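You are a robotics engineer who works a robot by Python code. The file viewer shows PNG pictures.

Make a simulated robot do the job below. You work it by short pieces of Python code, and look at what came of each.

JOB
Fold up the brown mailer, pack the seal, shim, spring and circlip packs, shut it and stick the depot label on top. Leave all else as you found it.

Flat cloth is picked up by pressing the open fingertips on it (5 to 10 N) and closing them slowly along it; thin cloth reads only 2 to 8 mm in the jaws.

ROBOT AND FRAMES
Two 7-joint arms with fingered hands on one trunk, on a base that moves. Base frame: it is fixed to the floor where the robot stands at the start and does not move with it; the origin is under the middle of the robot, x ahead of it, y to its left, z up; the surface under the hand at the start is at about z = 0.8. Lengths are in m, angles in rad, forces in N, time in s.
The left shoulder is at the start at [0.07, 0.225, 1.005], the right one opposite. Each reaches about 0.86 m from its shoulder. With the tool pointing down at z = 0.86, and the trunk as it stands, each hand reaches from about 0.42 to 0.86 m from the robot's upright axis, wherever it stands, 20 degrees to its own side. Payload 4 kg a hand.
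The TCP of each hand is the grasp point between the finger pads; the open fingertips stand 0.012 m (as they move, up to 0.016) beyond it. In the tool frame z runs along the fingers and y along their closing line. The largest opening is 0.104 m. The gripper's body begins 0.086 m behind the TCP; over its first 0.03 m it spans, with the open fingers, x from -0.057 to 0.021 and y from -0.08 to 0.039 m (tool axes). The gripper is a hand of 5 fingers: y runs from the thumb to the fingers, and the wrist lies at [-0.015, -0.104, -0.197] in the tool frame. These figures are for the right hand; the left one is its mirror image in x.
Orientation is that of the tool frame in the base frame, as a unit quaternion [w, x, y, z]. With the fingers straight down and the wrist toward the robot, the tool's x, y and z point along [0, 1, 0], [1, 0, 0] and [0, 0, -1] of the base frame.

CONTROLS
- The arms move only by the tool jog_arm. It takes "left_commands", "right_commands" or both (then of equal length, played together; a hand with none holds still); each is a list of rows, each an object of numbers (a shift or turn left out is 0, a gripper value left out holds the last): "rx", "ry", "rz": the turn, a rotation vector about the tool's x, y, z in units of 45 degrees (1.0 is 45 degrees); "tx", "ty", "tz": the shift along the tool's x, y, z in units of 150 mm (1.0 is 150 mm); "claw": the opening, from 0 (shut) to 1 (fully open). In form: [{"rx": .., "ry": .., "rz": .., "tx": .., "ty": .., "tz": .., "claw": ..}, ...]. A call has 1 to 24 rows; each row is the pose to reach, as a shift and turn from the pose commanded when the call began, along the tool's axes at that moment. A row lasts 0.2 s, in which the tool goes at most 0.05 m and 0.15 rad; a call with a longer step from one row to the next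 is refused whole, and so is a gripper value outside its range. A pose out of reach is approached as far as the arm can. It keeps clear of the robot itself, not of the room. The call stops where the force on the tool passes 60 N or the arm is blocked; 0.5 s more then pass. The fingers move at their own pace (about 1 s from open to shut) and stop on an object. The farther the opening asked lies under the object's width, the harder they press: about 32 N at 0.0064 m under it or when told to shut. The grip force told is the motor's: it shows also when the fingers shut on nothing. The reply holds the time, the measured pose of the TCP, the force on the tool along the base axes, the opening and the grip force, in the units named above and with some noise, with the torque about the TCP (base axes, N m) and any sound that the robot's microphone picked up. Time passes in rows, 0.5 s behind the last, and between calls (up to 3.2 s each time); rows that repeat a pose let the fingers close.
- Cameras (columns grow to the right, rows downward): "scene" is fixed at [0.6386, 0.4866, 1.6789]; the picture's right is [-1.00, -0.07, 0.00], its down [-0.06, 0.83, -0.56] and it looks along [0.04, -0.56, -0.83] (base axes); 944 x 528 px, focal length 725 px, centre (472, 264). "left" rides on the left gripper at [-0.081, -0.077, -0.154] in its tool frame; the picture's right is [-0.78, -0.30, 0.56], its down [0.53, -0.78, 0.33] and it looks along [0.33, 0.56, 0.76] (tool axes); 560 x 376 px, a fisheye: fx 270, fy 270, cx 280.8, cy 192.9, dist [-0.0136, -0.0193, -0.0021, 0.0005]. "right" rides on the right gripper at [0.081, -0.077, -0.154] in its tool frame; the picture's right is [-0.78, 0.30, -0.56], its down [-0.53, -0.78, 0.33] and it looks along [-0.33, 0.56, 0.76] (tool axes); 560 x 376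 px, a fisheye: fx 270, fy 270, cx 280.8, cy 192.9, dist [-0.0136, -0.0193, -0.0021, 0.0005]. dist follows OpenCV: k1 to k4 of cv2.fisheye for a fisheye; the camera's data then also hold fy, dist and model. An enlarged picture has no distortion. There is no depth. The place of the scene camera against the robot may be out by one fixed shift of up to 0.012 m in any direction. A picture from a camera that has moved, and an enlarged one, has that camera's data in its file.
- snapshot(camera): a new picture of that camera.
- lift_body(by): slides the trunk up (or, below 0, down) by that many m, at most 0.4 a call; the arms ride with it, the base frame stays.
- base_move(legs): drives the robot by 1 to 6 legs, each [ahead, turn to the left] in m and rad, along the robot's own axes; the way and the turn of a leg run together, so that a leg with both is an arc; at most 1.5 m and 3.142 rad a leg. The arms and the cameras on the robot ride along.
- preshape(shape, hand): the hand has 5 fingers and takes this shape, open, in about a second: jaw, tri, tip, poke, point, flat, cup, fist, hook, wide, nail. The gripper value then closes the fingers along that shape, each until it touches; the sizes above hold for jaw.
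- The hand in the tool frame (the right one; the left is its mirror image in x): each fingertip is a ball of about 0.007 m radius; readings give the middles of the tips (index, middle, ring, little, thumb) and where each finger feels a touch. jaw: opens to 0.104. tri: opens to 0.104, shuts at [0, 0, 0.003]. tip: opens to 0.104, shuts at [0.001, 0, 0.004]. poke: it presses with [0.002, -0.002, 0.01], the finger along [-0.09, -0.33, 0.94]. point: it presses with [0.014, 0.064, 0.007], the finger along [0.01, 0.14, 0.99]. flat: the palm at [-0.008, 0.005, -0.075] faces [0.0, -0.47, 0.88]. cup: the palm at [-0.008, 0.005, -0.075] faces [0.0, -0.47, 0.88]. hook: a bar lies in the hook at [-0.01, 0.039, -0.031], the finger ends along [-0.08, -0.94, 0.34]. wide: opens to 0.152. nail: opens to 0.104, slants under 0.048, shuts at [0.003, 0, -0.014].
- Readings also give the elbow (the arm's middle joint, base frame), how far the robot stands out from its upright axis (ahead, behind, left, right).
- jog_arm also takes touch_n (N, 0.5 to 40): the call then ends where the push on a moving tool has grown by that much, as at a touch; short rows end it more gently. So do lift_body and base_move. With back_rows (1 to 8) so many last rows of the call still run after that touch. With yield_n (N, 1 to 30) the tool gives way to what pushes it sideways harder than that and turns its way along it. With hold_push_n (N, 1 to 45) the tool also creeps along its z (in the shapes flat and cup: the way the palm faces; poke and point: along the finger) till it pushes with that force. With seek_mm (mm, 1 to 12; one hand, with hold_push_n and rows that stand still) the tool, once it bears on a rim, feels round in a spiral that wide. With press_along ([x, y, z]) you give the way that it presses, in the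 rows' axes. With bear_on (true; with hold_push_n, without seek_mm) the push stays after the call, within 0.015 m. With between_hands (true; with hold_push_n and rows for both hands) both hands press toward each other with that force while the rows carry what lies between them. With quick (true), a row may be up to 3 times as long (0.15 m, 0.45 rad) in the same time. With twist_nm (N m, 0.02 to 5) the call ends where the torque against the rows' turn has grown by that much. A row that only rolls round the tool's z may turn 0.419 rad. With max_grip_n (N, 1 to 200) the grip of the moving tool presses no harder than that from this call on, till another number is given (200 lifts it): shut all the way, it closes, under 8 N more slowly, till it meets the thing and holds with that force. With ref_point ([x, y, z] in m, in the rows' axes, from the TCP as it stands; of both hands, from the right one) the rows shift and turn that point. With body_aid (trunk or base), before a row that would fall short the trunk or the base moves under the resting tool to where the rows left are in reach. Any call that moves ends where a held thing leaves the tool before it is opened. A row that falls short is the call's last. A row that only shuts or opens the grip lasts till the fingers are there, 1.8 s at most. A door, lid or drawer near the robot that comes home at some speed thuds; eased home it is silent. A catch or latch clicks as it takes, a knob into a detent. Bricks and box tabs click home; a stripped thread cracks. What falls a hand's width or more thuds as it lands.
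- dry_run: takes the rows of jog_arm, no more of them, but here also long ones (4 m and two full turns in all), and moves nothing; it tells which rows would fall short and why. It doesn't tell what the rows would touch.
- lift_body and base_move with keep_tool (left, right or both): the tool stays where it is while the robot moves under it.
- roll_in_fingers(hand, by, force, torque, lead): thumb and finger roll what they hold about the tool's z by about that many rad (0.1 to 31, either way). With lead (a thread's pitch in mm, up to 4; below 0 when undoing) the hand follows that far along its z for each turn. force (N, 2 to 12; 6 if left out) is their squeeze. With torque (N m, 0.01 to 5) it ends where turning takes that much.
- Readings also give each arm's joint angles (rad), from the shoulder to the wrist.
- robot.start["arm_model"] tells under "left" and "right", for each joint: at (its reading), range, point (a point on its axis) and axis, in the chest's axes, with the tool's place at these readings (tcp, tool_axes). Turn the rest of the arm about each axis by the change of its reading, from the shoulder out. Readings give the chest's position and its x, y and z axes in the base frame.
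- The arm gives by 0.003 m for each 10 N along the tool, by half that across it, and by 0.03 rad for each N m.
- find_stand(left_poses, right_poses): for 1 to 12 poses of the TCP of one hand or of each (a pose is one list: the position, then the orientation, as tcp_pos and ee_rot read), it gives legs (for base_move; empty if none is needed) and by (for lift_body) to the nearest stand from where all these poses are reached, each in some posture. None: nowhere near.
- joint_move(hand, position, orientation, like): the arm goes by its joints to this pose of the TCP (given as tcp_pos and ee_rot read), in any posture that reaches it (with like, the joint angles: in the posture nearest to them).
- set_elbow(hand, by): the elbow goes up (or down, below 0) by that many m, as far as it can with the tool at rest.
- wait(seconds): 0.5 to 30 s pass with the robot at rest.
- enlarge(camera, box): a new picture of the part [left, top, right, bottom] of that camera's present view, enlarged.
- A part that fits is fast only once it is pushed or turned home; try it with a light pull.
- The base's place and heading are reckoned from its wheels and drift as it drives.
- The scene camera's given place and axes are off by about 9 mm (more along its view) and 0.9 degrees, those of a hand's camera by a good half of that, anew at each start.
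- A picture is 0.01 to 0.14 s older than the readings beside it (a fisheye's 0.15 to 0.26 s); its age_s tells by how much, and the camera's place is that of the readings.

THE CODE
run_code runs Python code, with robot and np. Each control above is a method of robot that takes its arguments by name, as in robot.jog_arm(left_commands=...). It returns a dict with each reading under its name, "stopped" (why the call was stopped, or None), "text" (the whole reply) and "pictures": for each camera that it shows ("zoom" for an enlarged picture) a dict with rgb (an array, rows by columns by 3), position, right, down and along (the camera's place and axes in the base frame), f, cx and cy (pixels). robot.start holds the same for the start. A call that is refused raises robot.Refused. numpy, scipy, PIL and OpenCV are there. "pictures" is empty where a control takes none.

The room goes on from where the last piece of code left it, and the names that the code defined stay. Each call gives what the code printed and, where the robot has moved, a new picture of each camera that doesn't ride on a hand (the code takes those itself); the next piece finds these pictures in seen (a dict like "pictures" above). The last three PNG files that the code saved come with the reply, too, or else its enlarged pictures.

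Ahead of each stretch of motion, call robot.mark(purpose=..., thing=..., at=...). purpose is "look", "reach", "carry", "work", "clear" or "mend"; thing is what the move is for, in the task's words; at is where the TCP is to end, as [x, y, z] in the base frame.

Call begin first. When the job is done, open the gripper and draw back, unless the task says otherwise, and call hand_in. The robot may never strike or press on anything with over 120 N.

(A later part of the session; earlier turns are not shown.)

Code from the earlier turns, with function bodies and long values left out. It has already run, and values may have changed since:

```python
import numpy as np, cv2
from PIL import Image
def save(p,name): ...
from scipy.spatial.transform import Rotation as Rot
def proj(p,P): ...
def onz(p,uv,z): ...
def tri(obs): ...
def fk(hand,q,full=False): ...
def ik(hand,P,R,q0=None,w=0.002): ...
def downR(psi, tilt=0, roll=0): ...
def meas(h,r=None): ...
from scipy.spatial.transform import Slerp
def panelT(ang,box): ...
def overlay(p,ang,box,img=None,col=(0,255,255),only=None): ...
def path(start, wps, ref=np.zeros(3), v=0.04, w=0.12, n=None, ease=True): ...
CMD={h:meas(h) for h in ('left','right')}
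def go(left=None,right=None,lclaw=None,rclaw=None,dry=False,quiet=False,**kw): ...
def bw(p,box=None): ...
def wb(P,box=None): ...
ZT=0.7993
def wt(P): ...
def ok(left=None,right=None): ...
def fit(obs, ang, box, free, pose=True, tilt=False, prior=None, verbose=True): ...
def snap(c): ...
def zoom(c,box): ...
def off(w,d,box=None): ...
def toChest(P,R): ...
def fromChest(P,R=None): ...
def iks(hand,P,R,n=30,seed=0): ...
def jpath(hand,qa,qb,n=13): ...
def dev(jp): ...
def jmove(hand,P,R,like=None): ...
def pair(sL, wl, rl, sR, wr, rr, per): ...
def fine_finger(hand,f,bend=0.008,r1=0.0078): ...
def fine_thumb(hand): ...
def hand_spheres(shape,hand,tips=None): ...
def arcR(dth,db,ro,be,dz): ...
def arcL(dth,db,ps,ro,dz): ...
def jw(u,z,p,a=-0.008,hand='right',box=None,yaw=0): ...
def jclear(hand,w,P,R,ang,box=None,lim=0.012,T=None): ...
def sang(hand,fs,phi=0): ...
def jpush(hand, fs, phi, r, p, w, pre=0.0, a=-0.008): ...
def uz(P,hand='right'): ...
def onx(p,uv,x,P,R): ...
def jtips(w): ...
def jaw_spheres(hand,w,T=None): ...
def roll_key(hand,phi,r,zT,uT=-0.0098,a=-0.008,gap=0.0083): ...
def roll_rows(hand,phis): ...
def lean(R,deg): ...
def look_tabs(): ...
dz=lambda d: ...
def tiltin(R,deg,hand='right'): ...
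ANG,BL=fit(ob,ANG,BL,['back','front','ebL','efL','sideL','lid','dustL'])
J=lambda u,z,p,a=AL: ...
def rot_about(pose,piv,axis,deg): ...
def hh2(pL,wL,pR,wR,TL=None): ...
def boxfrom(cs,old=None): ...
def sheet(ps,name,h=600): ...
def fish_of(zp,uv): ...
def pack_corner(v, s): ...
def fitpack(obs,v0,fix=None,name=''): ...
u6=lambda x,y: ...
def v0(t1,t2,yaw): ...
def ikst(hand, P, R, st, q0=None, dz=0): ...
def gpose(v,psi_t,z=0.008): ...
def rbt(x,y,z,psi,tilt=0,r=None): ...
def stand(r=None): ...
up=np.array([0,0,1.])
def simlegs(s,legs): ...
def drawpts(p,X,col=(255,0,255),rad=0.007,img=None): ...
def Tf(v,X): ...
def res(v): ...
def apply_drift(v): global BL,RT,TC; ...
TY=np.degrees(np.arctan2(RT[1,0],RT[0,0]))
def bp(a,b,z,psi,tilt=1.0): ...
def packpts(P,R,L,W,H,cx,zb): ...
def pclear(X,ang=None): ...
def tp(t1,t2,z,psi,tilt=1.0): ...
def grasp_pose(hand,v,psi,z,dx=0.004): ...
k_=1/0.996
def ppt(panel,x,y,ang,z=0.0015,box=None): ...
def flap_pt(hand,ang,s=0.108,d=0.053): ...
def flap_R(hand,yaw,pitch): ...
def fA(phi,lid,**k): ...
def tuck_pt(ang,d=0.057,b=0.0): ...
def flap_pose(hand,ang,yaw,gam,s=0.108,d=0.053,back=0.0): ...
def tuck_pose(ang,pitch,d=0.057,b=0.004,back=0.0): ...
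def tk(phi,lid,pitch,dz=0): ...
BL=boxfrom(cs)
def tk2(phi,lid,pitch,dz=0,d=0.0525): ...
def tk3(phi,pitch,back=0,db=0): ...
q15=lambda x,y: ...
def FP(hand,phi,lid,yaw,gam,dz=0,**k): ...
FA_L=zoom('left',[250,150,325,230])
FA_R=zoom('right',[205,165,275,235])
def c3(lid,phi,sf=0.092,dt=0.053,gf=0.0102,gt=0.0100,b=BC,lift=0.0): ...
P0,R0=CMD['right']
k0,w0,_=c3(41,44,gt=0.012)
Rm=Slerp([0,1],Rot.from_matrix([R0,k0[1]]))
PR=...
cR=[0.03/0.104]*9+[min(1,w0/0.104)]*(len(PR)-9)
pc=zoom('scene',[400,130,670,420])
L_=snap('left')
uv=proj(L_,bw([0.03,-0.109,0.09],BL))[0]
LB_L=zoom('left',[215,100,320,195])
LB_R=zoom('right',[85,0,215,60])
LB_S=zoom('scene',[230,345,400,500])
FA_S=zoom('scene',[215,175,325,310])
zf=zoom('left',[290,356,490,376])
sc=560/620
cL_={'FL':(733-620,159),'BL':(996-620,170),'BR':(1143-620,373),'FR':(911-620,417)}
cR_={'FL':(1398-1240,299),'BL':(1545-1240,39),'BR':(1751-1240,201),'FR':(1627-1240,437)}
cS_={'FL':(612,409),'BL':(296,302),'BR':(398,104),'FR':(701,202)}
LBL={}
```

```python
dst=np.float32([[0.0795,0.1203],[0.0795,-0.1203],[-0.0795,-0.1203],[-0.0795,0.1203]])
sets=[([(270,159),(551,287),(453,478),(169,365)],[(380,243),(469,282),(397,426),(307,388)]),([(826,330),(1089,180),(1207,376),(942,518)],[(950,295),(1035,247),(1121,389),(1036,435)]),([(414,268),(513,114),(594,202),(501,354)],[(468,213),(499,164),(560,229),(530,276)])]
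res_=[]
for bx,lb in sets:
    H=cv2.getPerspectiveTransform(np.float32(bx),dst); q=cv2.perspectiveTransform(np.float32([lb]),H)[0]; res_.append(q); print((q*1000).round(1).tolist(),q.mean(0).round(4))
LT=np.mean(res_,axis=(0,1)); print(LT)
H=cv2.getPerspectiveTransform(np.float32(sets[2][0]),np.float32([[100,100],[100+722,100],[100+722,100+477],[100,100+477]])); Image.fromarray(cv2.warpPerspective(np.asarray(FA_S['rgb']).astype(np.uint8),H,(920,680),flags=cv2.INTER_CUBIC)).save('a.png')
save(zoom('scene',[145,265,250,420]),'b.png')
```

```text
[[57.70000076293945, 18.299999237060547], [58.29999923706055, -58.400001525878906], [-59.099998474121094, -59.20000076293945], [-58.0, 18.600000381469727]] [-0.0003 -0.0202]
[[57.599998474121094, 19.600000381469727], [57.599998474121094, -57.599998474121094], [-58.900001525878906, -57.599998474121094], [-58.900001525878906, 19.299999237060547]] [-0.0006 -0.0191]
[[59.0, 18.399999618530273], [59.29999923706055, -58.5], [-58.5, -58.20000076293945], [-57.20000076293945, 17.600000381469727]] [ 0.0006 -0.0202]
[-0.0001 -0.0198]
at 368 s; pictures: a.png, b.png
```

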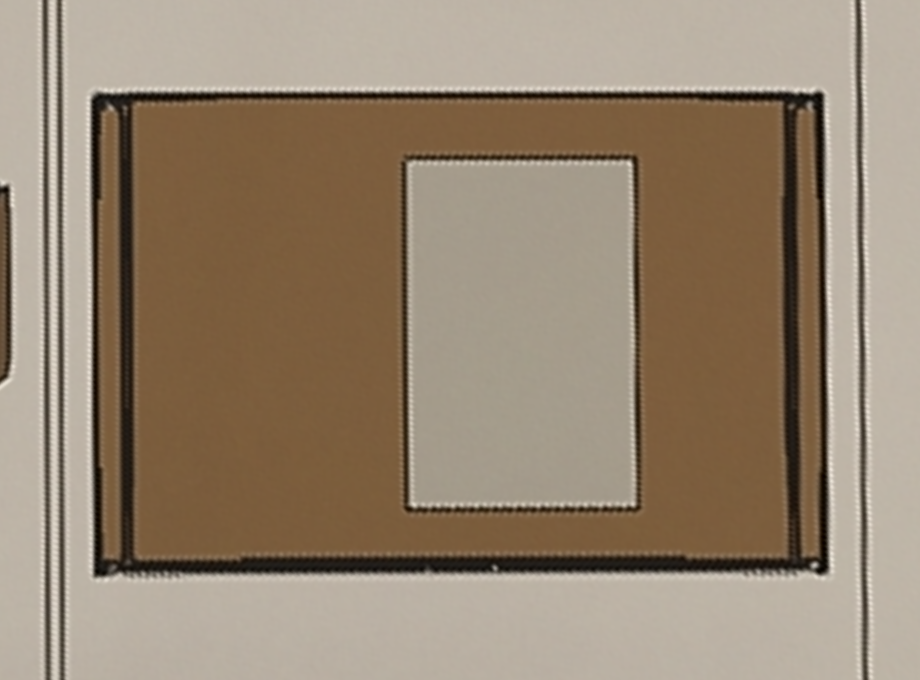

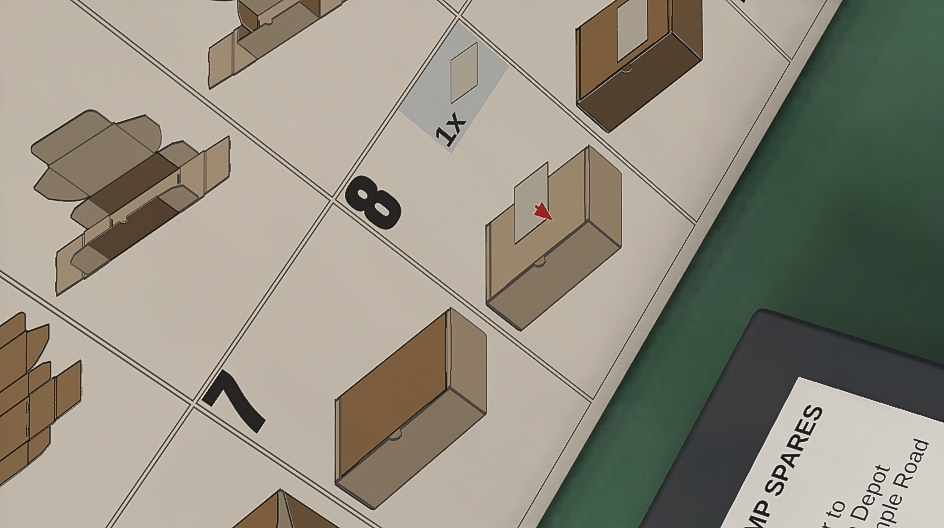

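```python
print('disp corners',wt(onz(LB_S,(531,504),ZT)),wt(onz(LB_R,np.array([1733-1240,487])*sc,ZT)),wt(onz(LB_L,np.array([637-620,295])*sc,ZT)))
BL=dict(BL); BL['C']=BL['C']+BL['R']@np.array([0,-0.0018,0])
Lc=np.mean(list(LBL.values()),axis=0); ex=(LBL['BL']+LBL['BR']-LBL['FL']-LBL['FR']); ex[2]=0; ex/=np.linalg.norm(ex); LYAW=np.degrees(np.arctan2(ex[1],ex[0])); Lf=(LBL['FL']+LBL['FR'])/2; ey=np.cross(up,ex); print(LYAW-TY,wt(Lf))
def lab_pose(depthT,zT,w,pitch=60,side=-0.004):
    R=downR(LYAW,pitch); T=jtips(w)[4]*[-1,1,1]; return Lf+ex*depthT+ey*side+up*zT-R@T,R
preLab=lab_pose(-0.035,-0.012,0.02)
P0,R0=CMD['left']; Rm=Slerp([0,1],Rot.from_matrix([R0,preLab[1]]))
PL=[CMD['left']]*2+path(CMD['left'],[(P0-R0[:,2]*0.028+up*0.004,R0),(bw([-0.068,0.16,0.145],BL),Rm(0.1).as_matrix()),(bw([-0.01,0.235,0.125],BL),Rm(0.6).as_matrix()),preLab],v=0.032,w=0.125)
cL=[0.03/0.104]*10+[0.02/0.104]*(len(PL)-10)
kR=c3(41.5,50)
for i,a_ in enumerate(PL): print(i,hh2(a_,0.03,kR[0],0.095),jclear('left',0.03,*a_,{**ANG,'tuck':50},lim=0.014))
print(ok(left=PL)); q,e,m=ik('left',*toChest(*preLab),q0=np.array([0.3,0.5,-0.6,1.7,0,-1.2,1.2])); print(q.round(2),[wt(fromChest(p)[0]).round(3) for p in fk('left',q,True)[2][3:6:2]])
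```

```text
disp corners [0.3062 0.693  0.    ] [0.3079 0.5762 0.    ] [0.3081 0.6916 0.    ]
-0.6564100316505996 [0.2738 0.635  0.0736]
0 thumb-thumb 91 {'dustL': 'thumb 8', 'sideL': 'little 14', 'stripL': 'little 14'}
1 thumb-thumb 91 {'dustL': 'thumb 8', 'sideL': 'little 14', 'stripL': 'little 14'}
2 thumb-thumb 91 {'dustL': 'thumb 9'}
3 thumb-thumb 94 {'dustL': 'thumb 12'}
4 thumb-thumb 111 {}
5 thumb-thumb 136 {}
6 thumb-thumb 150 {}
7 cam-thumb 162 {}
8 cam-thumb 155 {}
9 cam-thumb 148 {}
10 cam-thumb 141 {}
11 cam-thumb 135 {}
12 cam-thumb 130 {}
13 cam-thumb 129 {}
14 cam-thumb 134 {}
15 cam-thumb 143 {}
16 cam-thumb 153 {'ob1': 'middle 21'}
17 cam-thumb 161 {'ob1': 'middle 14'}
18 cam-thumb 164 {'ob1': 'middle 12'}
True
[ 0.11  0.48 -0.43  1.67 -1.32 -0.55  1.77] [array([-0.246,  0.804,  0.105]), array([0.023, 0.649, 0.087])]
at 368 s; pictures: scene
```

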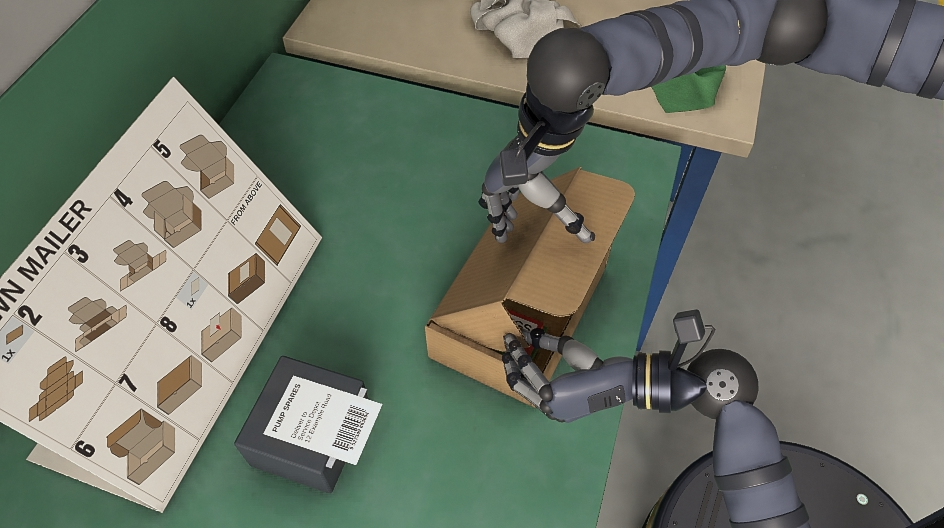

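```python
def lab_pose(depthT,zT,w,pitch=60,side=0.008):
    R=downR(LYAW,pitch); T=jtips(w)[4]*[-1,1,1]; return Lf+ex*depthT+ey*side+up*zT-R@T,R
preLab=lab_pose(-0.035,-0.012,0.02)
kR=c3(41.3,48); PRl=path(CMD['right'],[kR[0]],n=3,ease=False)
PL=[CMD['left']]*5+path(CMD['left'],[(P0-R0[:,2]*0.028+up*0.004,R0),(bw([-0.068,0.16,0.145],BL),Rm(0.1).as_matrix()),(bw([-0.01,0.245,0.125],BL),Rm(0.6).as_matrix()),preLab],v=0.032,w=0.125)
cL=[None]*3+[0.03/0.104]*10+[0.02/0.104]*(len(PL)-13); print(len(PL),kR[1])
if ok(left=PL,right=PRl):
    robot.mark(purpose='clear',thing='mailer: left dust flap',at=[float(x) for x in PL[-1][0]])
    r=go(left=PL,right=PRl,lclaw=cL,max_grip_n=25); print(wt(r['left_elbow']))
pc=zoom('scene',[400,130,670,420]); Image.fromarray(np.vstack([np.asarray(pc['rgb']).astype(np.uint8),overlay(pc,{**ANG,'lid':41.3,'tuck':48},BL,only=['lid','tuck','dustL','front','sideL'])])).resize((1416,1584)).save('b.png')
sheet([snap('left'),snap('right')],'a.png',620)
```

```text
22 0.09427402031774319
t 373.2 stopped: None
  left tcp [0.7367 0.1949 0.877 ] F [-0.5, 0.0, 0.3] T [0.0, 0.03, -0.03] w 0.0202 gf 0.1 err [-1.9 -0.7 -0.9] rot [-0.   0.1 -0.4] q [ 0.35  0.78 -0.89  1.68 -1.16 -0.88  1.98]
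  right tcp [ 0.5712 -0.0195  0.9877] F [-0.1, 0.1, 1.7] T [0.03, 0.04, 0.03] w 0.0931 gf 0.1 err [-0.2  0.2  0.6] rot [ 0.2  0.3 -0. ] q [ 1.4   0.18 -1.27  1.34  1.17 -1.71  1.12]
  > right_touch: [-, -, -, -, [0.0001, -0.0493, 0.0087]]
  > left joints allow a turn about the tool's z of: [2.094, -3.142]
  > right joints allow a turn about the tool's z of: [1.222, -1.92]
[-0.1924  0.8712  0.1705]
at 373 s; pictures: scene, b.png, a.png
```

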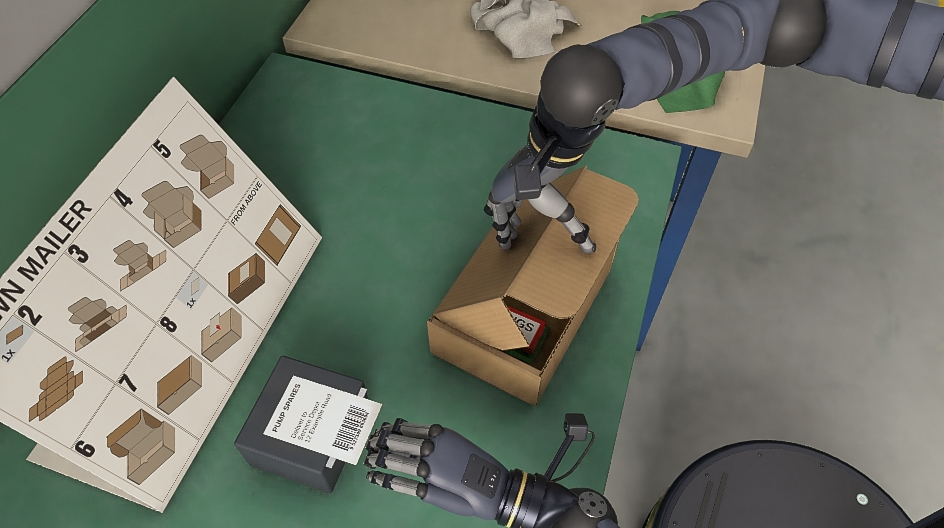

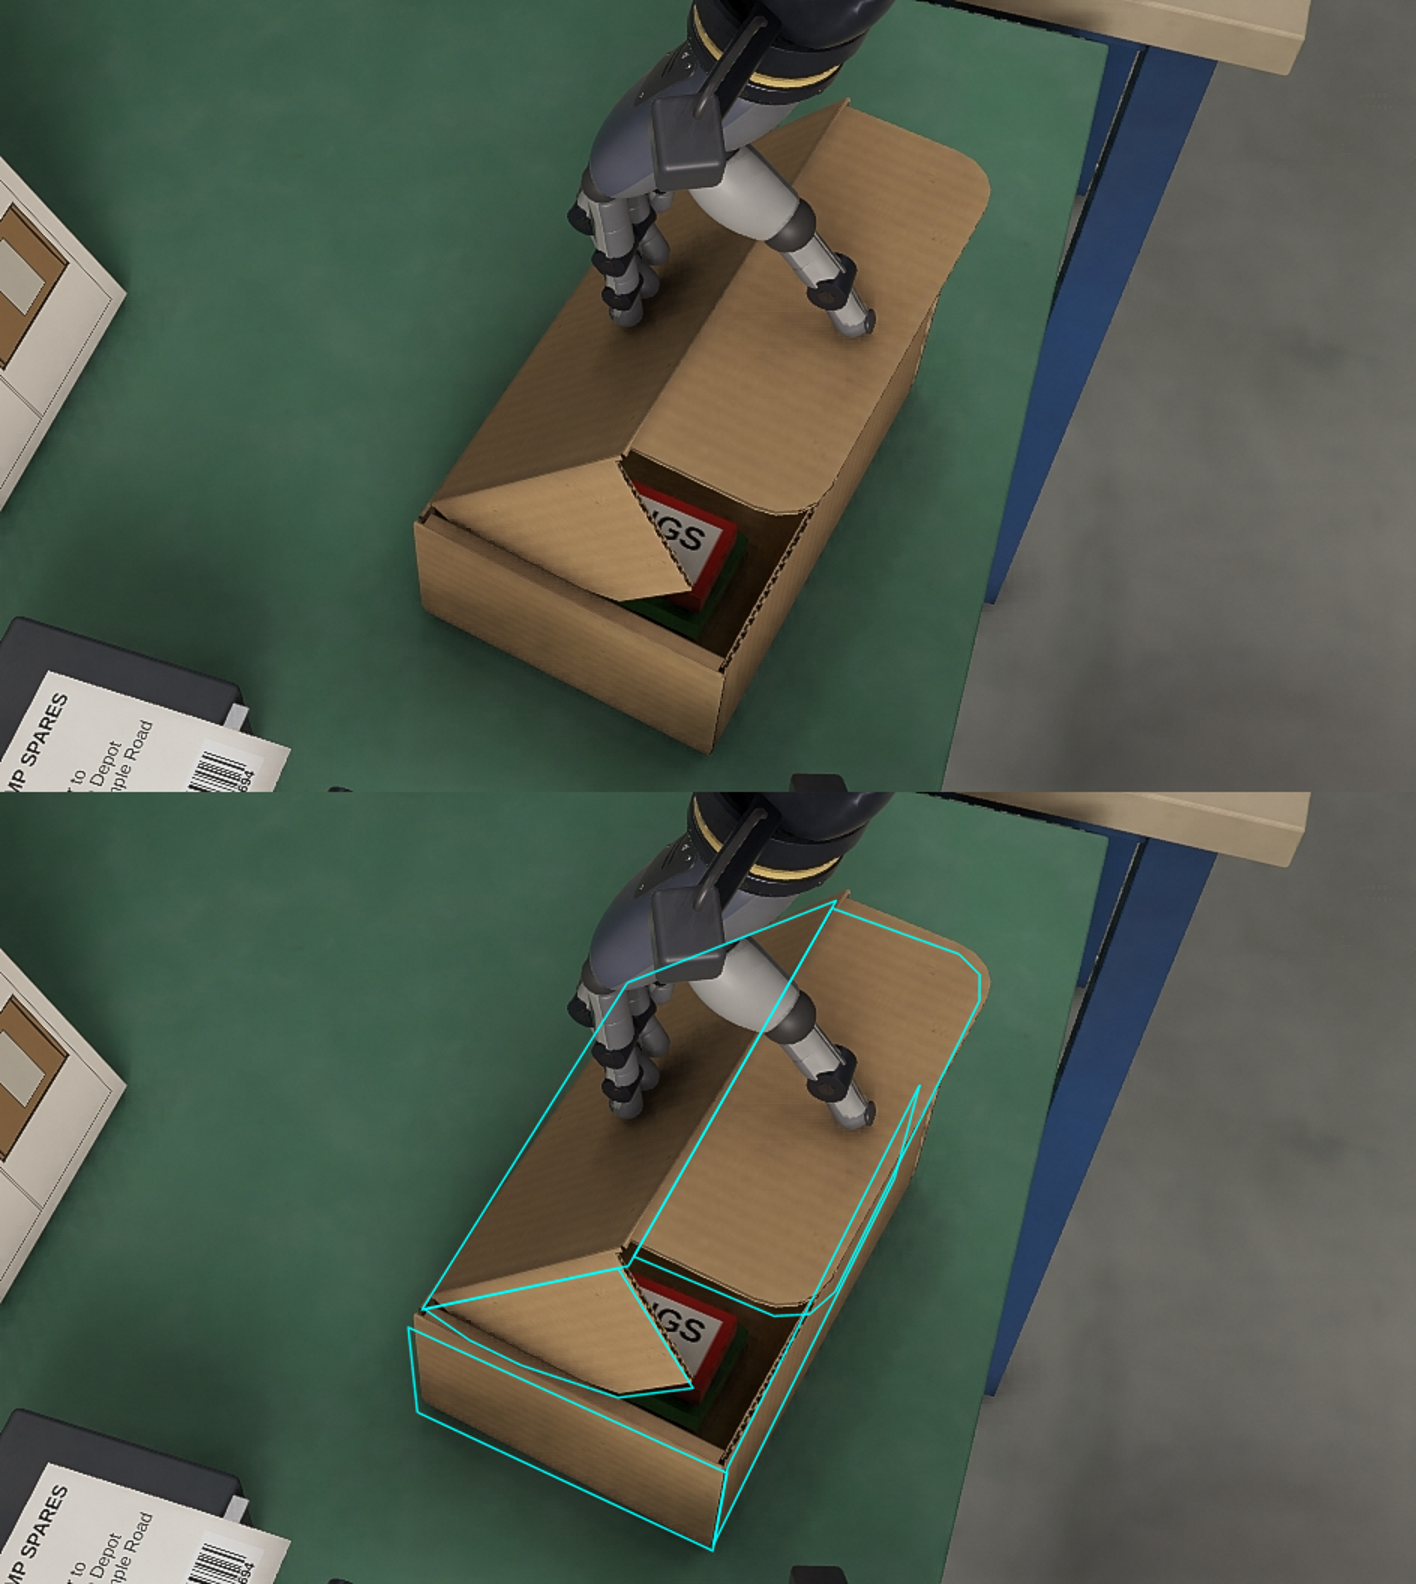

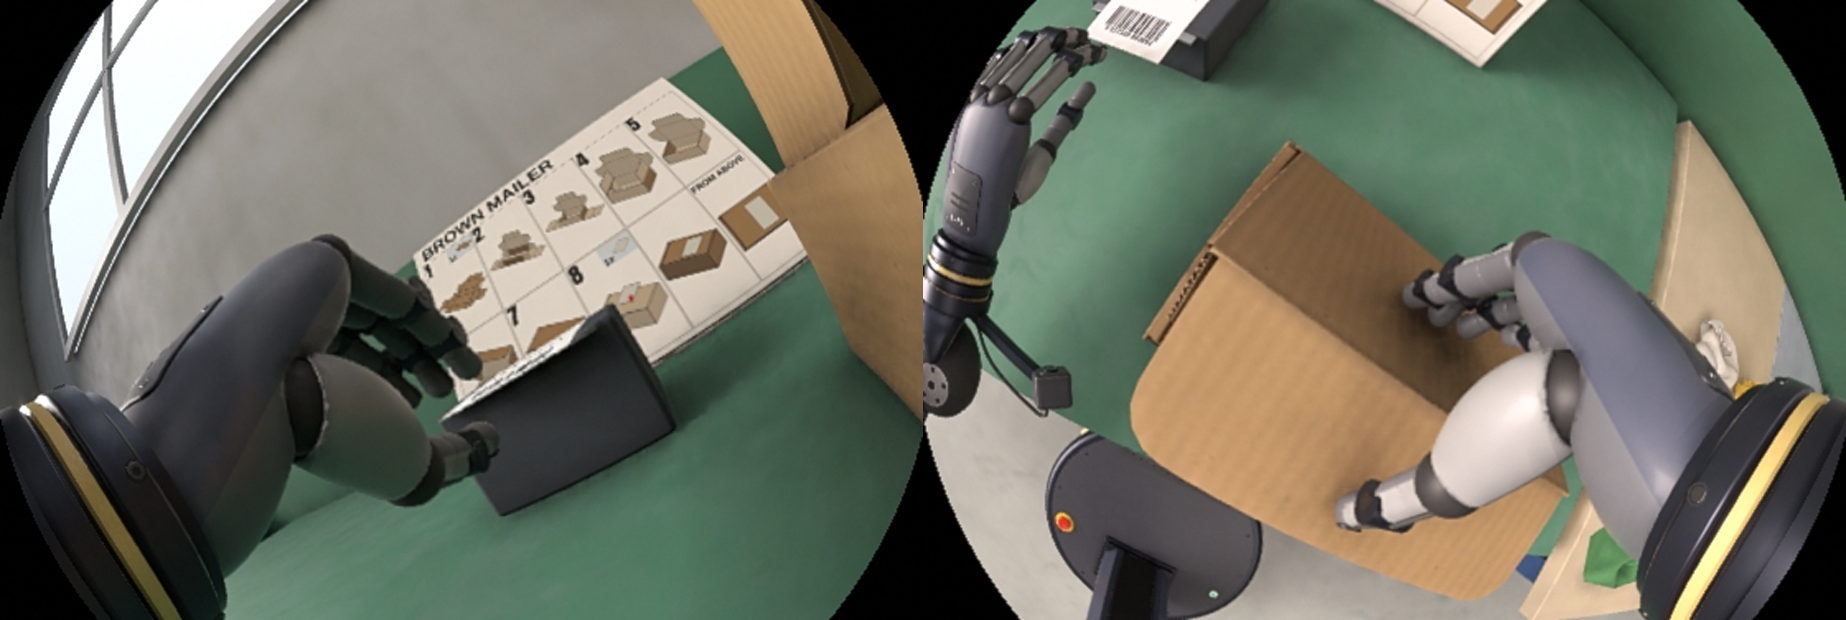

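```python
obs=[(pc,'sideL',(0.0785*k_,0.2025*k_,0.0),q15(414,521)),(pc,'sideL',(-0.0785*k_,0.2025*k_,0.0),q15(725,674)),(pc,'lid',(0.3113*k_,0.1076*k_,0.0015),q15(622,455)),(pc,'lid',(0.3113*k_,-0.1076*k_,0.0015),q15(847,101)),(pc,'dustL',(0.2779*k_,0.1813*k_,0.0),q15(693,589)),(pc,'dustL',(0.2271*k_,0.1813*k_,0.0),q15(618,601))]
A2,BL=fit(obs,ANG,BL,['lid','dustL']); ANG.update(lid=float(A2['lid']))
CK=[(42,58),(43,69),(44.5,79),(46.5,88),(49,96),(52,103),(55,108)]
KS=[c3(l,ph) for l,ph in CK]; ws=[k[1] for k in KS]; print(np.round(ws,4))
ws2=[0.0935]; cl=[]
for w in ws:
    if ws2[-1]-w>=0.0031: ws2.append(w); cl.append(w/0.104)
    else: cl.append(None)
print(np.round(ws2,4))
PR=[k[0] for k in KS]
if ok(right=PR):
    robot.mark(purpose='work',thing='mailer: tuck in and shut the lid',at=[float(x) for x in PR[-1][0]])
    r=go(right=PR,rclaw=cl,max_grip_n=25)
A={**ANG,'lid':55,'tuck':108}
pc=zoom('scene',[410,170,650,420]); Image.fromarray(np.vstack([np.asarray(pc['rgb']).astype(np.uint8),overlay(pc,A,BL,only=['lid','tuck','dustL','front','sideL'])])).resize((1416,1584)).save('b.png')
zr=zoom('right',[60,100,330,370]); Image.fromarray(np.hstack([np.asarray(zr['rgb']).astype(np.uint8),overlay(zr,A,BL,only=['lid','tuck','front'])])).resize((1600,800)).save('a.png')
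```

```text
fit [  0.5859  -0.0368 -26.115   39.6514  88.3657] ['lid', 'dustL'] res mm [0.5 0.9 1.3 0.9 1.5 1. ] table [0.1579 0.3793 0.    ]
[0.0915 0.0876 0.0832 0.0786 0.074  0.0696 0.0663]
[0.0935 0.0876 0.0832 0.0786 0.074  0.0696 0.0663]
t 375.1 stopped: None
  right tcp [ 0.5577 -0.0159  0.9392] F [-0.9, 1.2, 2.5] T [0.02, 0.07, -0.02] w 0.0698 gf 4.9 err [-1.1  3.2  1.8] rot [ 0.3 -0.1  0.2] q [ 1.3   0.31 -1.59  1.92  0.37 -1.64  1.65]
  > right_touch: [[0.0056, 0.0379, 0.0076], [-0.0106, 0.0375, 0.0082], -, -, [-0.0002, -0.0371, 0.0075]]
  > right joints allow a turn about the tool's z of: [1.396, -1.396]
at 375 s; pictures: scene, b.png, a.png
```

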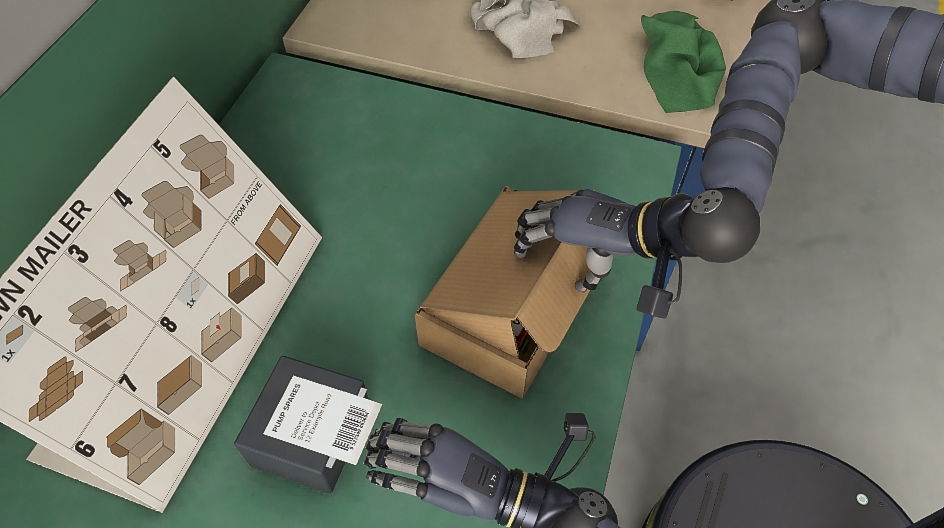

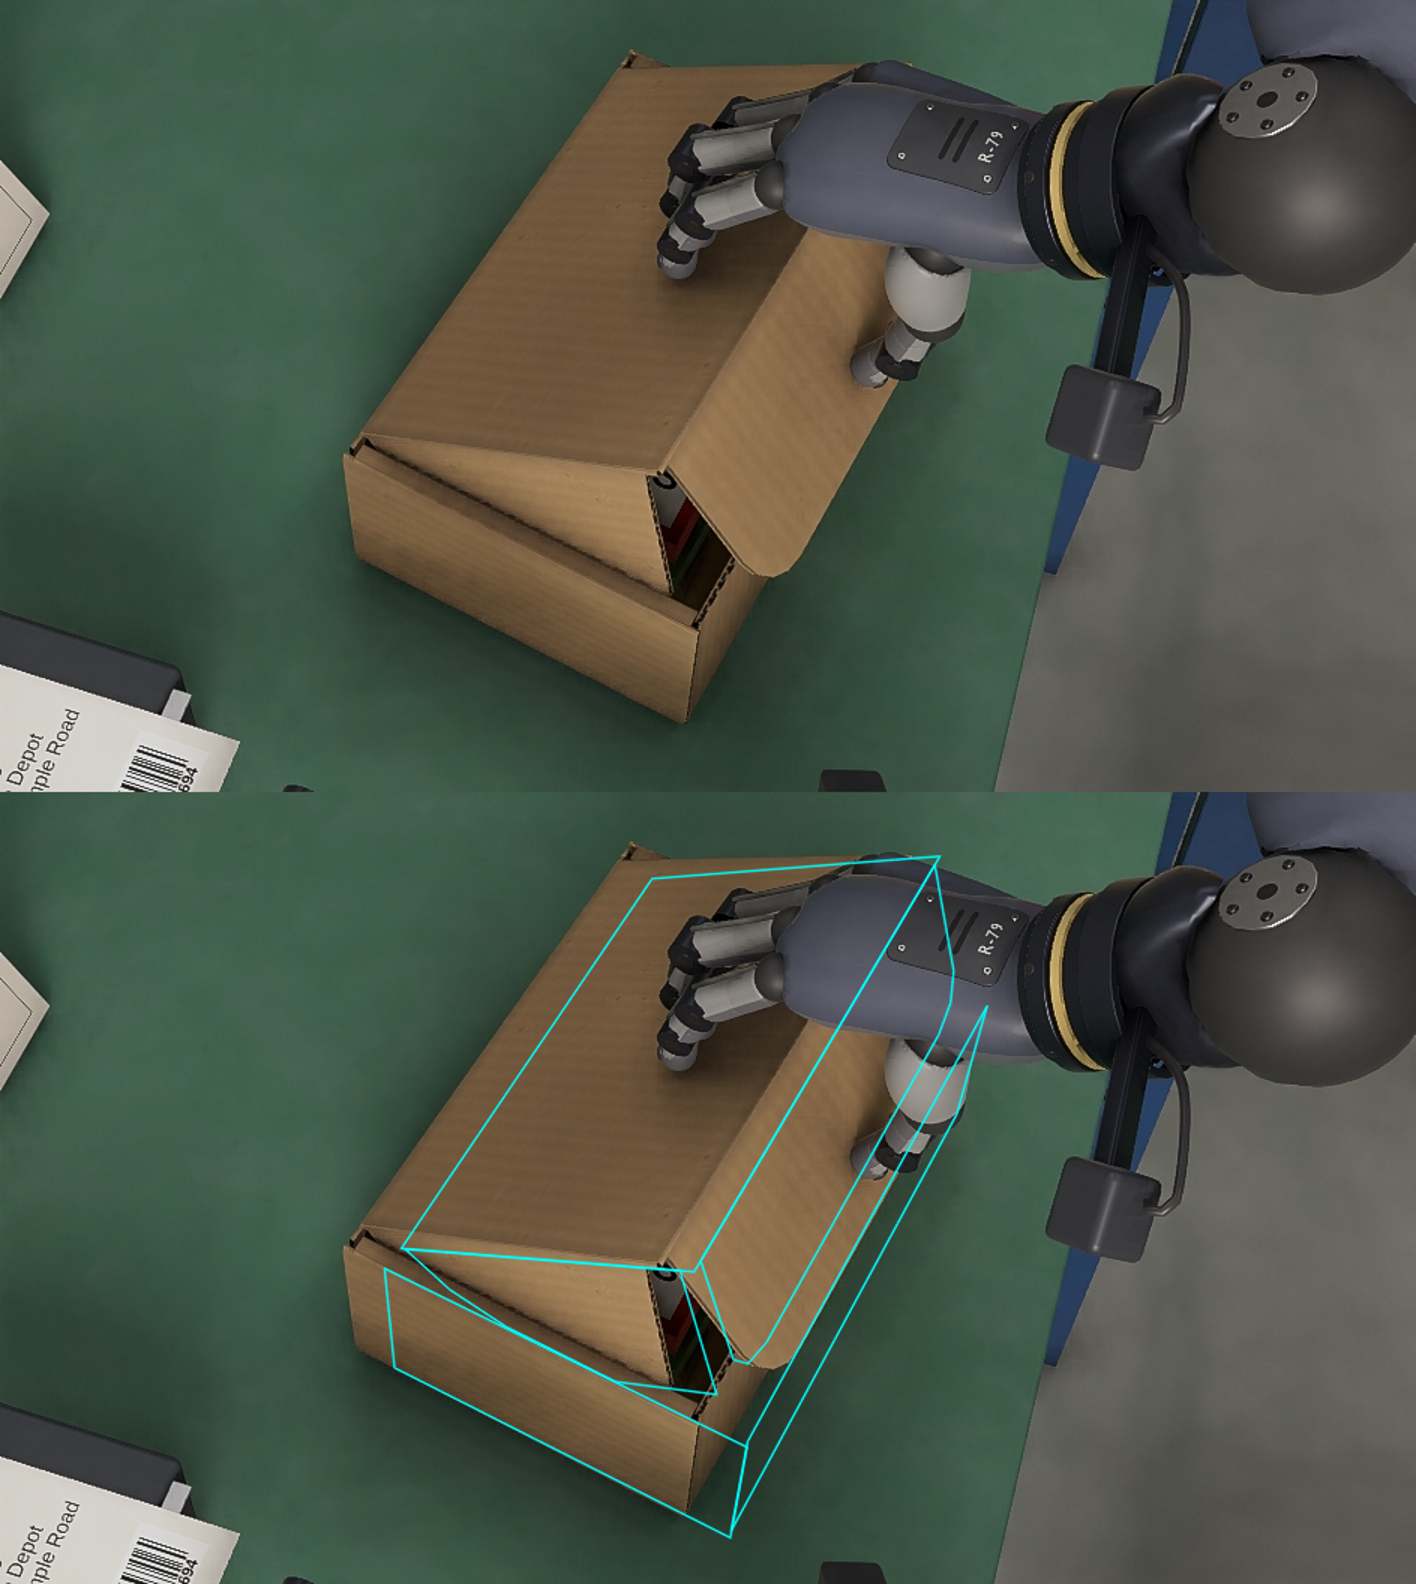

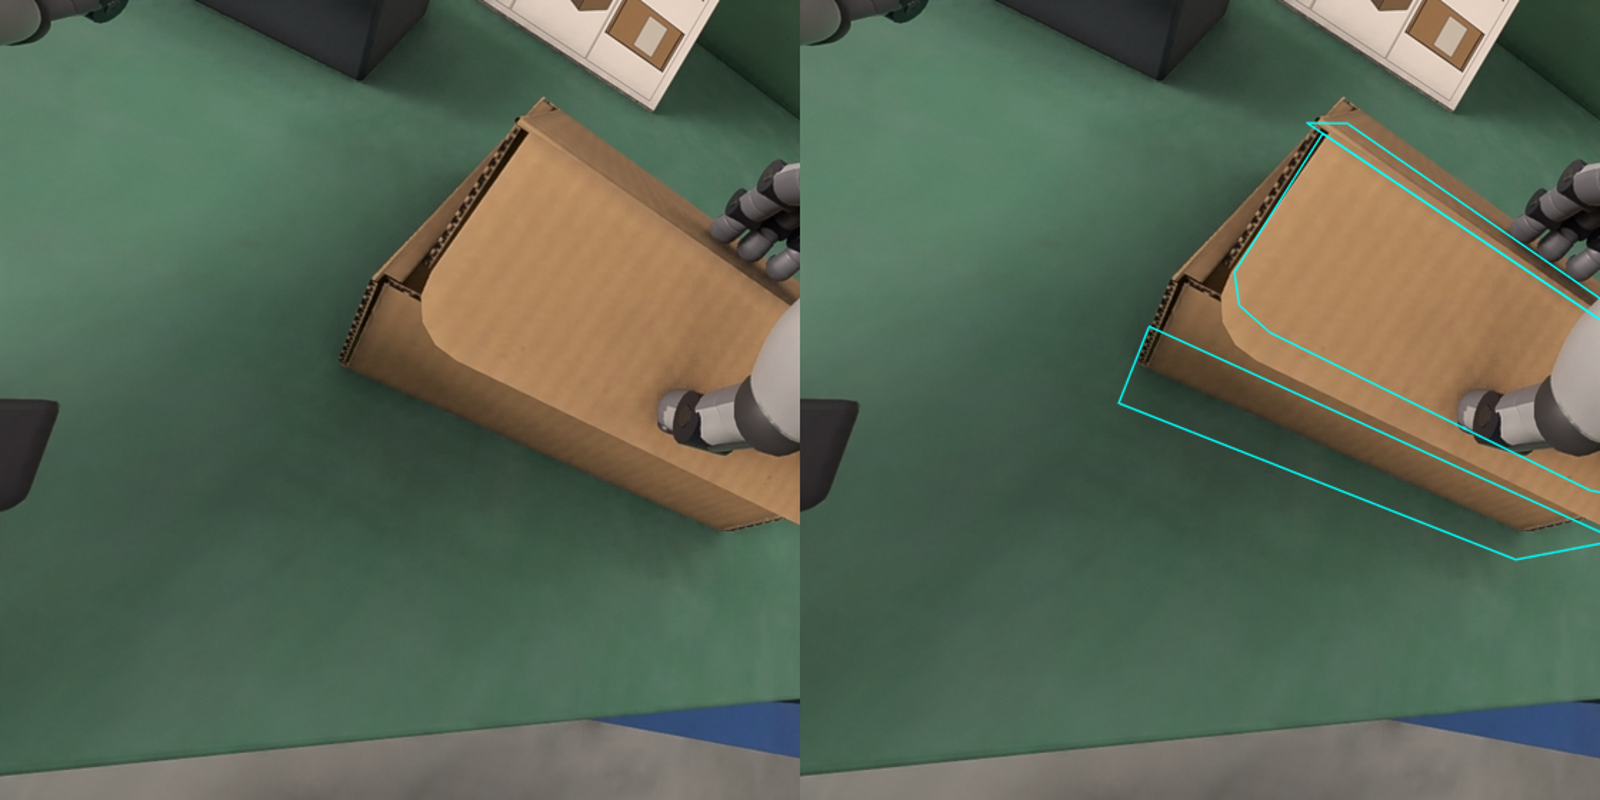

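```python
s8=560/800
obs=[(pc,'sideL',(0.0785*k_,0.2025*k_,0.0),q15(343,456)),(pc,'sideL',(-0.0785*k_,0.2025*k_,0.0),q15(699,631)),(pc,'sideR',(0.0785*k_,-0.2025*k_,0.0),q15(631,50)),(pc,'lid',(0.3113*k_,0.1076*k_,0.0015),q15(661,473)),(pc,'tuck',(0.3884*k_,0.0817*k_,0.0),q15(800,556)),(zr,'tuck',(0.3884*k_,0.0817*k_,0.0),(458*s8,362*s8)),(zr,'lid',(0.3113*k_,0.1076*k_,0.0015),(518*s8,120*s8))]
A2,BL2=fit(obs,{**ANG,'lid':55,'tuck':90},BL,['lid','tuck'])
BL=BL2; ANG.update(lid=float(A2['lid']),tuck=float(A2['tuck']))
P,R=meas('right'); T=panelT(ANG,BL)
for nm,t,pn in zip(('index','middle','thumb'),[r['right_touch'][i] for i in (0,1,4)],('lid','lid','tuck')):
    X=P+R@np.array(t); print(nm,wb(X,BL).round(4),(T[pn][0].T@(X-T[pn][1])-[0.16115 if pn=='lid' else 0.3113,0,0]).round(4))
print('tip',wb(tuck_pt(ANG,0.077),BL),'F',BL['R'].T@np.array(r['right_force']),(BL['R'].T@R).round(3))
Image.fromarray(overlay(pc,ANG,BL,only=['lid','tuck','dustL','front','sideL'])).resize((1416,792)).save('b.png')
```

```text
fit [  0.6015  -0.046  -26.4558  58.7951  82.6153] ['lid', 'tuck'] res mm [0.6 0.9 0.8 0.4 0.5 1.2 0.8] table [0.1753 0.3745 0.    ]
index [-0.0141  0.0134  0.1431] [ 0.1087  0.0134 -0.0007]
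middle [-0.0142 -0.0028  0.1423] [ 0.1083 -0.0028  0.    ]
thumb [-0.0862  0.007   0.1224] [ 0.0537  0.007  -0.001 ]
tip [-0.0988 -0.      0.1026] F [-1.3404  0.6734  2.5   ] [[-0.01   0.961  0.276]
 [ 1.     0.008  0.007]
 [ 0.005  0.276 -0.961]]
at 375 s; pictures: b.png
```

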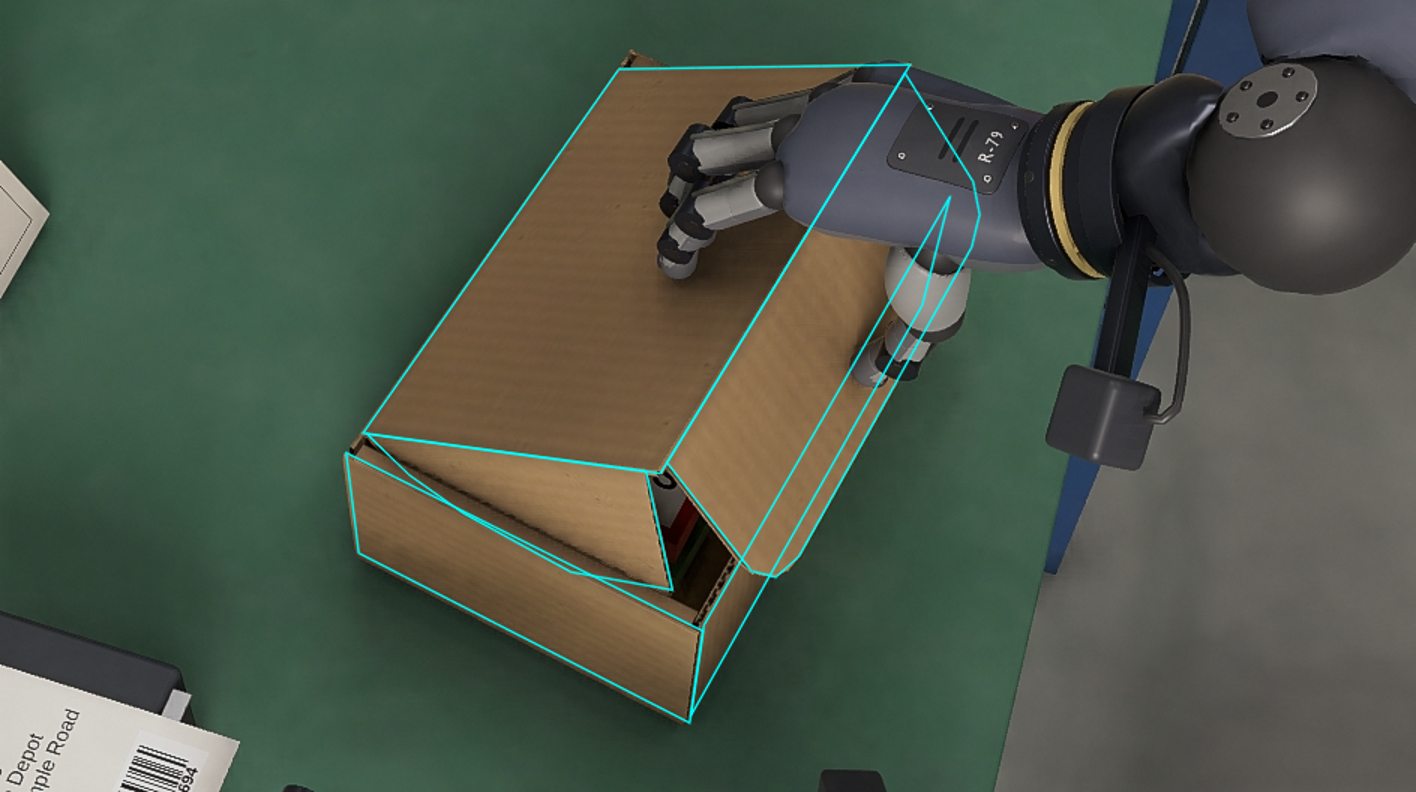

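```python
def geo(x,al,ph):
    H=np.array([0.0777+x,0.085]); el=np.array([-np.cos(al),np.sin(al)]); nl=np.array([np.sin(al),np.cos(al)]); C=H+0.1502*el
    be=al-ph; et=np.array([-np.cos(be),np.sin(be)]); nt=np.array([np.sin(be),np.cos(be)]); return H,el,nl,C,et,nt
def sim(state,Fs,Ts,mu=0.6,mt=0.3,W=2.0,Ms=0.22,Mf=0.08,k=1700,g=0.0092,sub=400,anch=None):
    x,al,ph=state; af=at=None; ax=x; aa=al; out=[]
    for i in range(1,len(Fs)):
        for j in range(sub):
            u=min(1,j/(sub*0.7)); F=Fs[i-1]*(1-u)+Fs[i]*u; T=Ts[i-1]*(1-u)+Ts[i]*u
            H,el,nl,C,et,nt=geo(x,al,ph)
            s=(F-H)@el; d=(T-C)@et; Nf=max(0,k*(g-(F-H)@nl)); Nt=max(0,k*(g-(T-C)@nt))
            af=s if af is None else af; at=d if at is None else at
            tf=np.clip(k*(s-af),-mu*Nf,mu*Nf); af=s-tf/k; tt=np.clip(k*(d-at),-mu*Nt,mu*Nt); at=d-tt/k
            ff=-Nf*nl+tf*el; ft=-Nt*nt+tt*et; net=ff+ft
            pf=H+s*el; pt=C+d*et; cr=lambda r_,f_: r_[1]*f_[0]-r_[0]*f_[1]   # moment that opens (raises alpha)
            Qa=cr(pf-H,ff)+cr(pt-H,ft)+Ms; Qp=Nt*d-(0.23*(np.degrees(ph)-44)/46 if ph<np.pi/2 else 0.23+0.0007*(np.degrees(ph)-90))
            fa=np.clip(40*(al-aa),-Mf,Mf); aa=al-fa/40; fx=np.clip(3000*(x-ax),-mt*(W-net[1]),mt*(W-net[1])); ax=x-fx/3000
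            x+=(net[0]-fx)/12000; al+=(Qa-fa)/260; ph+=Qp/22
        out.append((x*1000,90-np.degrees(al),np.degrees(ph),Nf,Nt,net[0],-net[1],s,d))
    return np.array(out)
def FT_(lid,phi,sf,dt,gf=0.0102,gt=0.0100):
    H,el,nl,C,et,nt=geo(0,np.radians(90-lid),np.radians(phi)); return H+sf*el+gf*nl,C+dt*et+gt*nt
K=[FT_(40.5,48,0.092,0.053)]+[FT_(l,ph,0.092,0.053) for l,ph in CK]
np.set_printoptions(linewidth=160)
for mu,Ms,Mf,g in ((0.6,0.22,0.08,0.0092),(0.6,0.15,0.05,0.0092),(0.45,0.18,0.05,0.0092),(0.8,0.15,0.05,0.0092)):
    o=sim((0,np.radians(50),np.radians(48)),[k[0] for k in K],[k[1] for k in K],mu=mu,Ms=Ms,Mf=Mf,g=g); print(mu,Ms,Mf,o[-1].round(3))
print('measured: x 17, lid 58.8, tuck 82.6, net 1.34, 2.5, s .108, d .054')
```

```text
0.6 0.22 0.08 [13.487 57.878 89.642  2.658  4.206  1.47   2.583  0.103  0.053]
0.6 0.15 0.05 [27.11  61.831 73.578  1.579  2.638  1.323  1.756  0.114  0.053]
0.45 0.18 0.05 [25.765 61.526 75.085  1.524  2.76   1.467  2.07   0.113  0.053]
0.8 0.15 0.05 [21.51  60.235 80.234  2.257  3.358  1.189  1.64   0.109  0.053]
measured: x 17, lid 58.8, tuck 82.6, net 1.34, 2.5, s .108, d .054
at 375 s; pictures: none, as the robot has not moved
```

```python
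F0,T0=[k[0] for k in K],[k[1] for k in K]
pars=[]
for mu in (0.5,0.6,0.8,1.0):
    best=None
    for Ms in np.arange(0.08,0.3,0.02):
        o=sim((0,np.radians(50),np.radians(48)),F0,T0,mu=mu,Ms=Ms,Mf=0.07,sub=200)[-1]; e=abs(o[2]-82.6)
        if best is None or e<best[0]: best=(e,Ms,o)
    pars.append((mu,best[1],best[2][0]/1000)); print(mu,round(best[1],2),best[2].round(3))
def follow(keys,verbose=False):
    for mu,Ms,x0 in pars:
        KK=[FT_(*k) for k in keys]; sh=np.array([x0,0])
        o=sim((0,np.radians(50),np.radians(48)),F0+[k[0]+sh for k in KK],T0+[k[1]+sh for k in KK],mu=mu,Ms=Ms,Mf=0.07,sub=200)[len(F0)-1:]
        print('  mu',mu,'dx %.1f lid max %.1f end %.1f tuck %.1f Nf %.1f Nt %.1f s %.3f d %.3f'%(o[-1,0]-x0*1000,o[:,1].max(),o[-1,1],o[-1,2],o[-1,3],o[-1,4],o[-1,7],o[-1,8]))
for name,(sf1,dt1,l1,ph1) in {'plain':(0.104,0.053,57,112),'thumb up':(0.104,0.043,57,113),'thumb up, fingers fwd':(0.112,0.043,57,113),'thumb up, fingers back':(0.092,0.043,57,113),'more':(0.10,0.038,56,114),'lift':(0.10,0.043,53,113)}.items():
    print(name); keys=[(np.interp(u,[0,1],[58,l1]),np.interp(u,[0,1],[86,ph1]),np.interp(u,[0,1],[0.107,sf1]),np.interp(u,[0,1],[0.053,dt1]),0.0082,0.0078) for u in (0.2,0.4,0.6,0.8,1)]
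    follow(keys)
```

```text
0.5 0.14 [19.367 59.63  82.849  2.382  3.455  1.561  2.186  0.108  0.053]
0.6 0.12 [19.951 59.775 82.172  2.417  3.421  1.44   1.913  0.108  0.053]
0.8 0.1 [19.368 59.642 82.785  2.34   3.526  1.274  1.561  0.108  0.053]
1.0 0.08 [19.197 59.625 82.919  2.249  3.583  1.116  1.219  0.107  0.053]
plain
  mu 0.5 dx 37.7 lid max 65.9 end 65.9 tuck 66.8 Nf 0.7 Nt 2.0 s 0.136 d 0.053
  mu 0.6 dx 37.5 lid max 65.8 end 65.8 tuck 67.1 Nf 0.8 Nt 2.0 s 0.136 d 0.053
  mu 0.8 dx 34.0 lid max 65.0 end 65.0 tuck 71.1 Nf 1.5 Nt 2.4 s 0.133 d 0.052
  mu 1.0 dx 24.9 lid max 62.8 end 62.8 tuck 81.9 Nf 3.4 Nt 3.7 s 0.125 d 0.051
thumb up
  mu 0.5 dx 34.9 lid max 65.4 end 65.4 tuck 63.6 Nf 0.7 Nt 2.1 s 0.133 d 0.044
  mu 0.6 dx 34.9 lid max 65.4 end 65.4 tuck 63.7 Nf 0.8 Nt 2.0 s 0.133 d 0.044
  mu 0.8 dx 16.6 lid max 60.5 end 60.5 tuck 88.6 Nf 4.8 Nt 5.3 s 0.118 d 0.042
  mu 1.0 dx 11.9 lid max 59.6 end 59.0 tuck 95.3 Nf 5.8 Nt 5.4 s 0.114 d 0.043
thumb up, fingers fwd
  mu 0.5 dx 36.0 lid max 65.1 end 65.1 tuck 63.5 Nf 0.6 Nt 2.0 s 0.142 d 0.046
  mu 0.6 dx 36.1 lid max 65.1 end 65.1 tuck 63.4 Nf 0.7 Nt 2.0 s 0.142 d 0.046
  mu 0.8 dx 28.6 lid max 63.5 end 63.5 tuck 72.8 Nf 1.9 Nt 3.0 s 0.136 d 0.043
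  mu 1.0 dx 12.7 lid max 59.6 end 59.2 tuck 94.2 Nf 5.3 Nt 5.4 s 0.123 d 0.043
thumb up, fingers back
  mu 0.5 dx 33.2 lid max 65.9 end 65.9 tuck 63.8 Nf 0.9 Nt 2.2 s 0.120 d 0.042
  mu 0.6 dx 32.8 lid max 65.7 end 65.7 tuck 64.5 Nf 1.1 Nt 2.2 s 0.120 d 0.042
  mu 0.8 dx 23.5 lid max 63.1 end 63.1 tuck 78.0 Nf 3.3 Nt 4.0 s 0.112 d 0.040
  mu 1.0 dx 22.2 lid max 62.4 end 62.4 tuck 80.5 Nf 4.6 Nt 4.4 s 0.110 d 0.041
more
  mu 0.5 dx 33.1 lid max 64.6 end 64.6 tuck 61.6 Nf 0.8 Nt 2.1 s 0.128 d 0.039
  mu 0.6 dx 33.2 lid max 64.6 end 64.6 tuck 61.5 Nf 0.8 Nt 2.1 s 0.128 d 0.039
  mu 0.8 dx 22.6 lid max 61.6 end 61.6 tuck 77.5 Nf 3.4 Nt 4.2 s 0.119 d 0.037
  mu 1.0 dx 16.6 lid max 59.6 end 59.5 tuck 86.7 Nf 5.7 Nt 5.6 s 0.114 d 0.038
lift
  mu 0.5 dx 34.7 lid max 62.6 end 62.6 tuck 63.3 Nf 0.8 Nt 2.1 s 0.128 d 0.043
  mu 0.6 dx 35.0 lid max 62.6 end 62.6 tuck 63.0 Nf 0.8 Nt 2.1 s 0.128 d 0.043
  mu 0.8 dx 30.5 lid max 61.4 end 61.4 tuck 69.1 Nf 1.8 Nt 2.8 s 0.124 d 0.042
  mu 1.0 dx 24.6 lid max 59.6 end 59.6 tuck 77.4 Nf 3.4 Nt 4.1 s 0.120 d 0.041
at 375 s; pictures: none, as the robot has not moved
```

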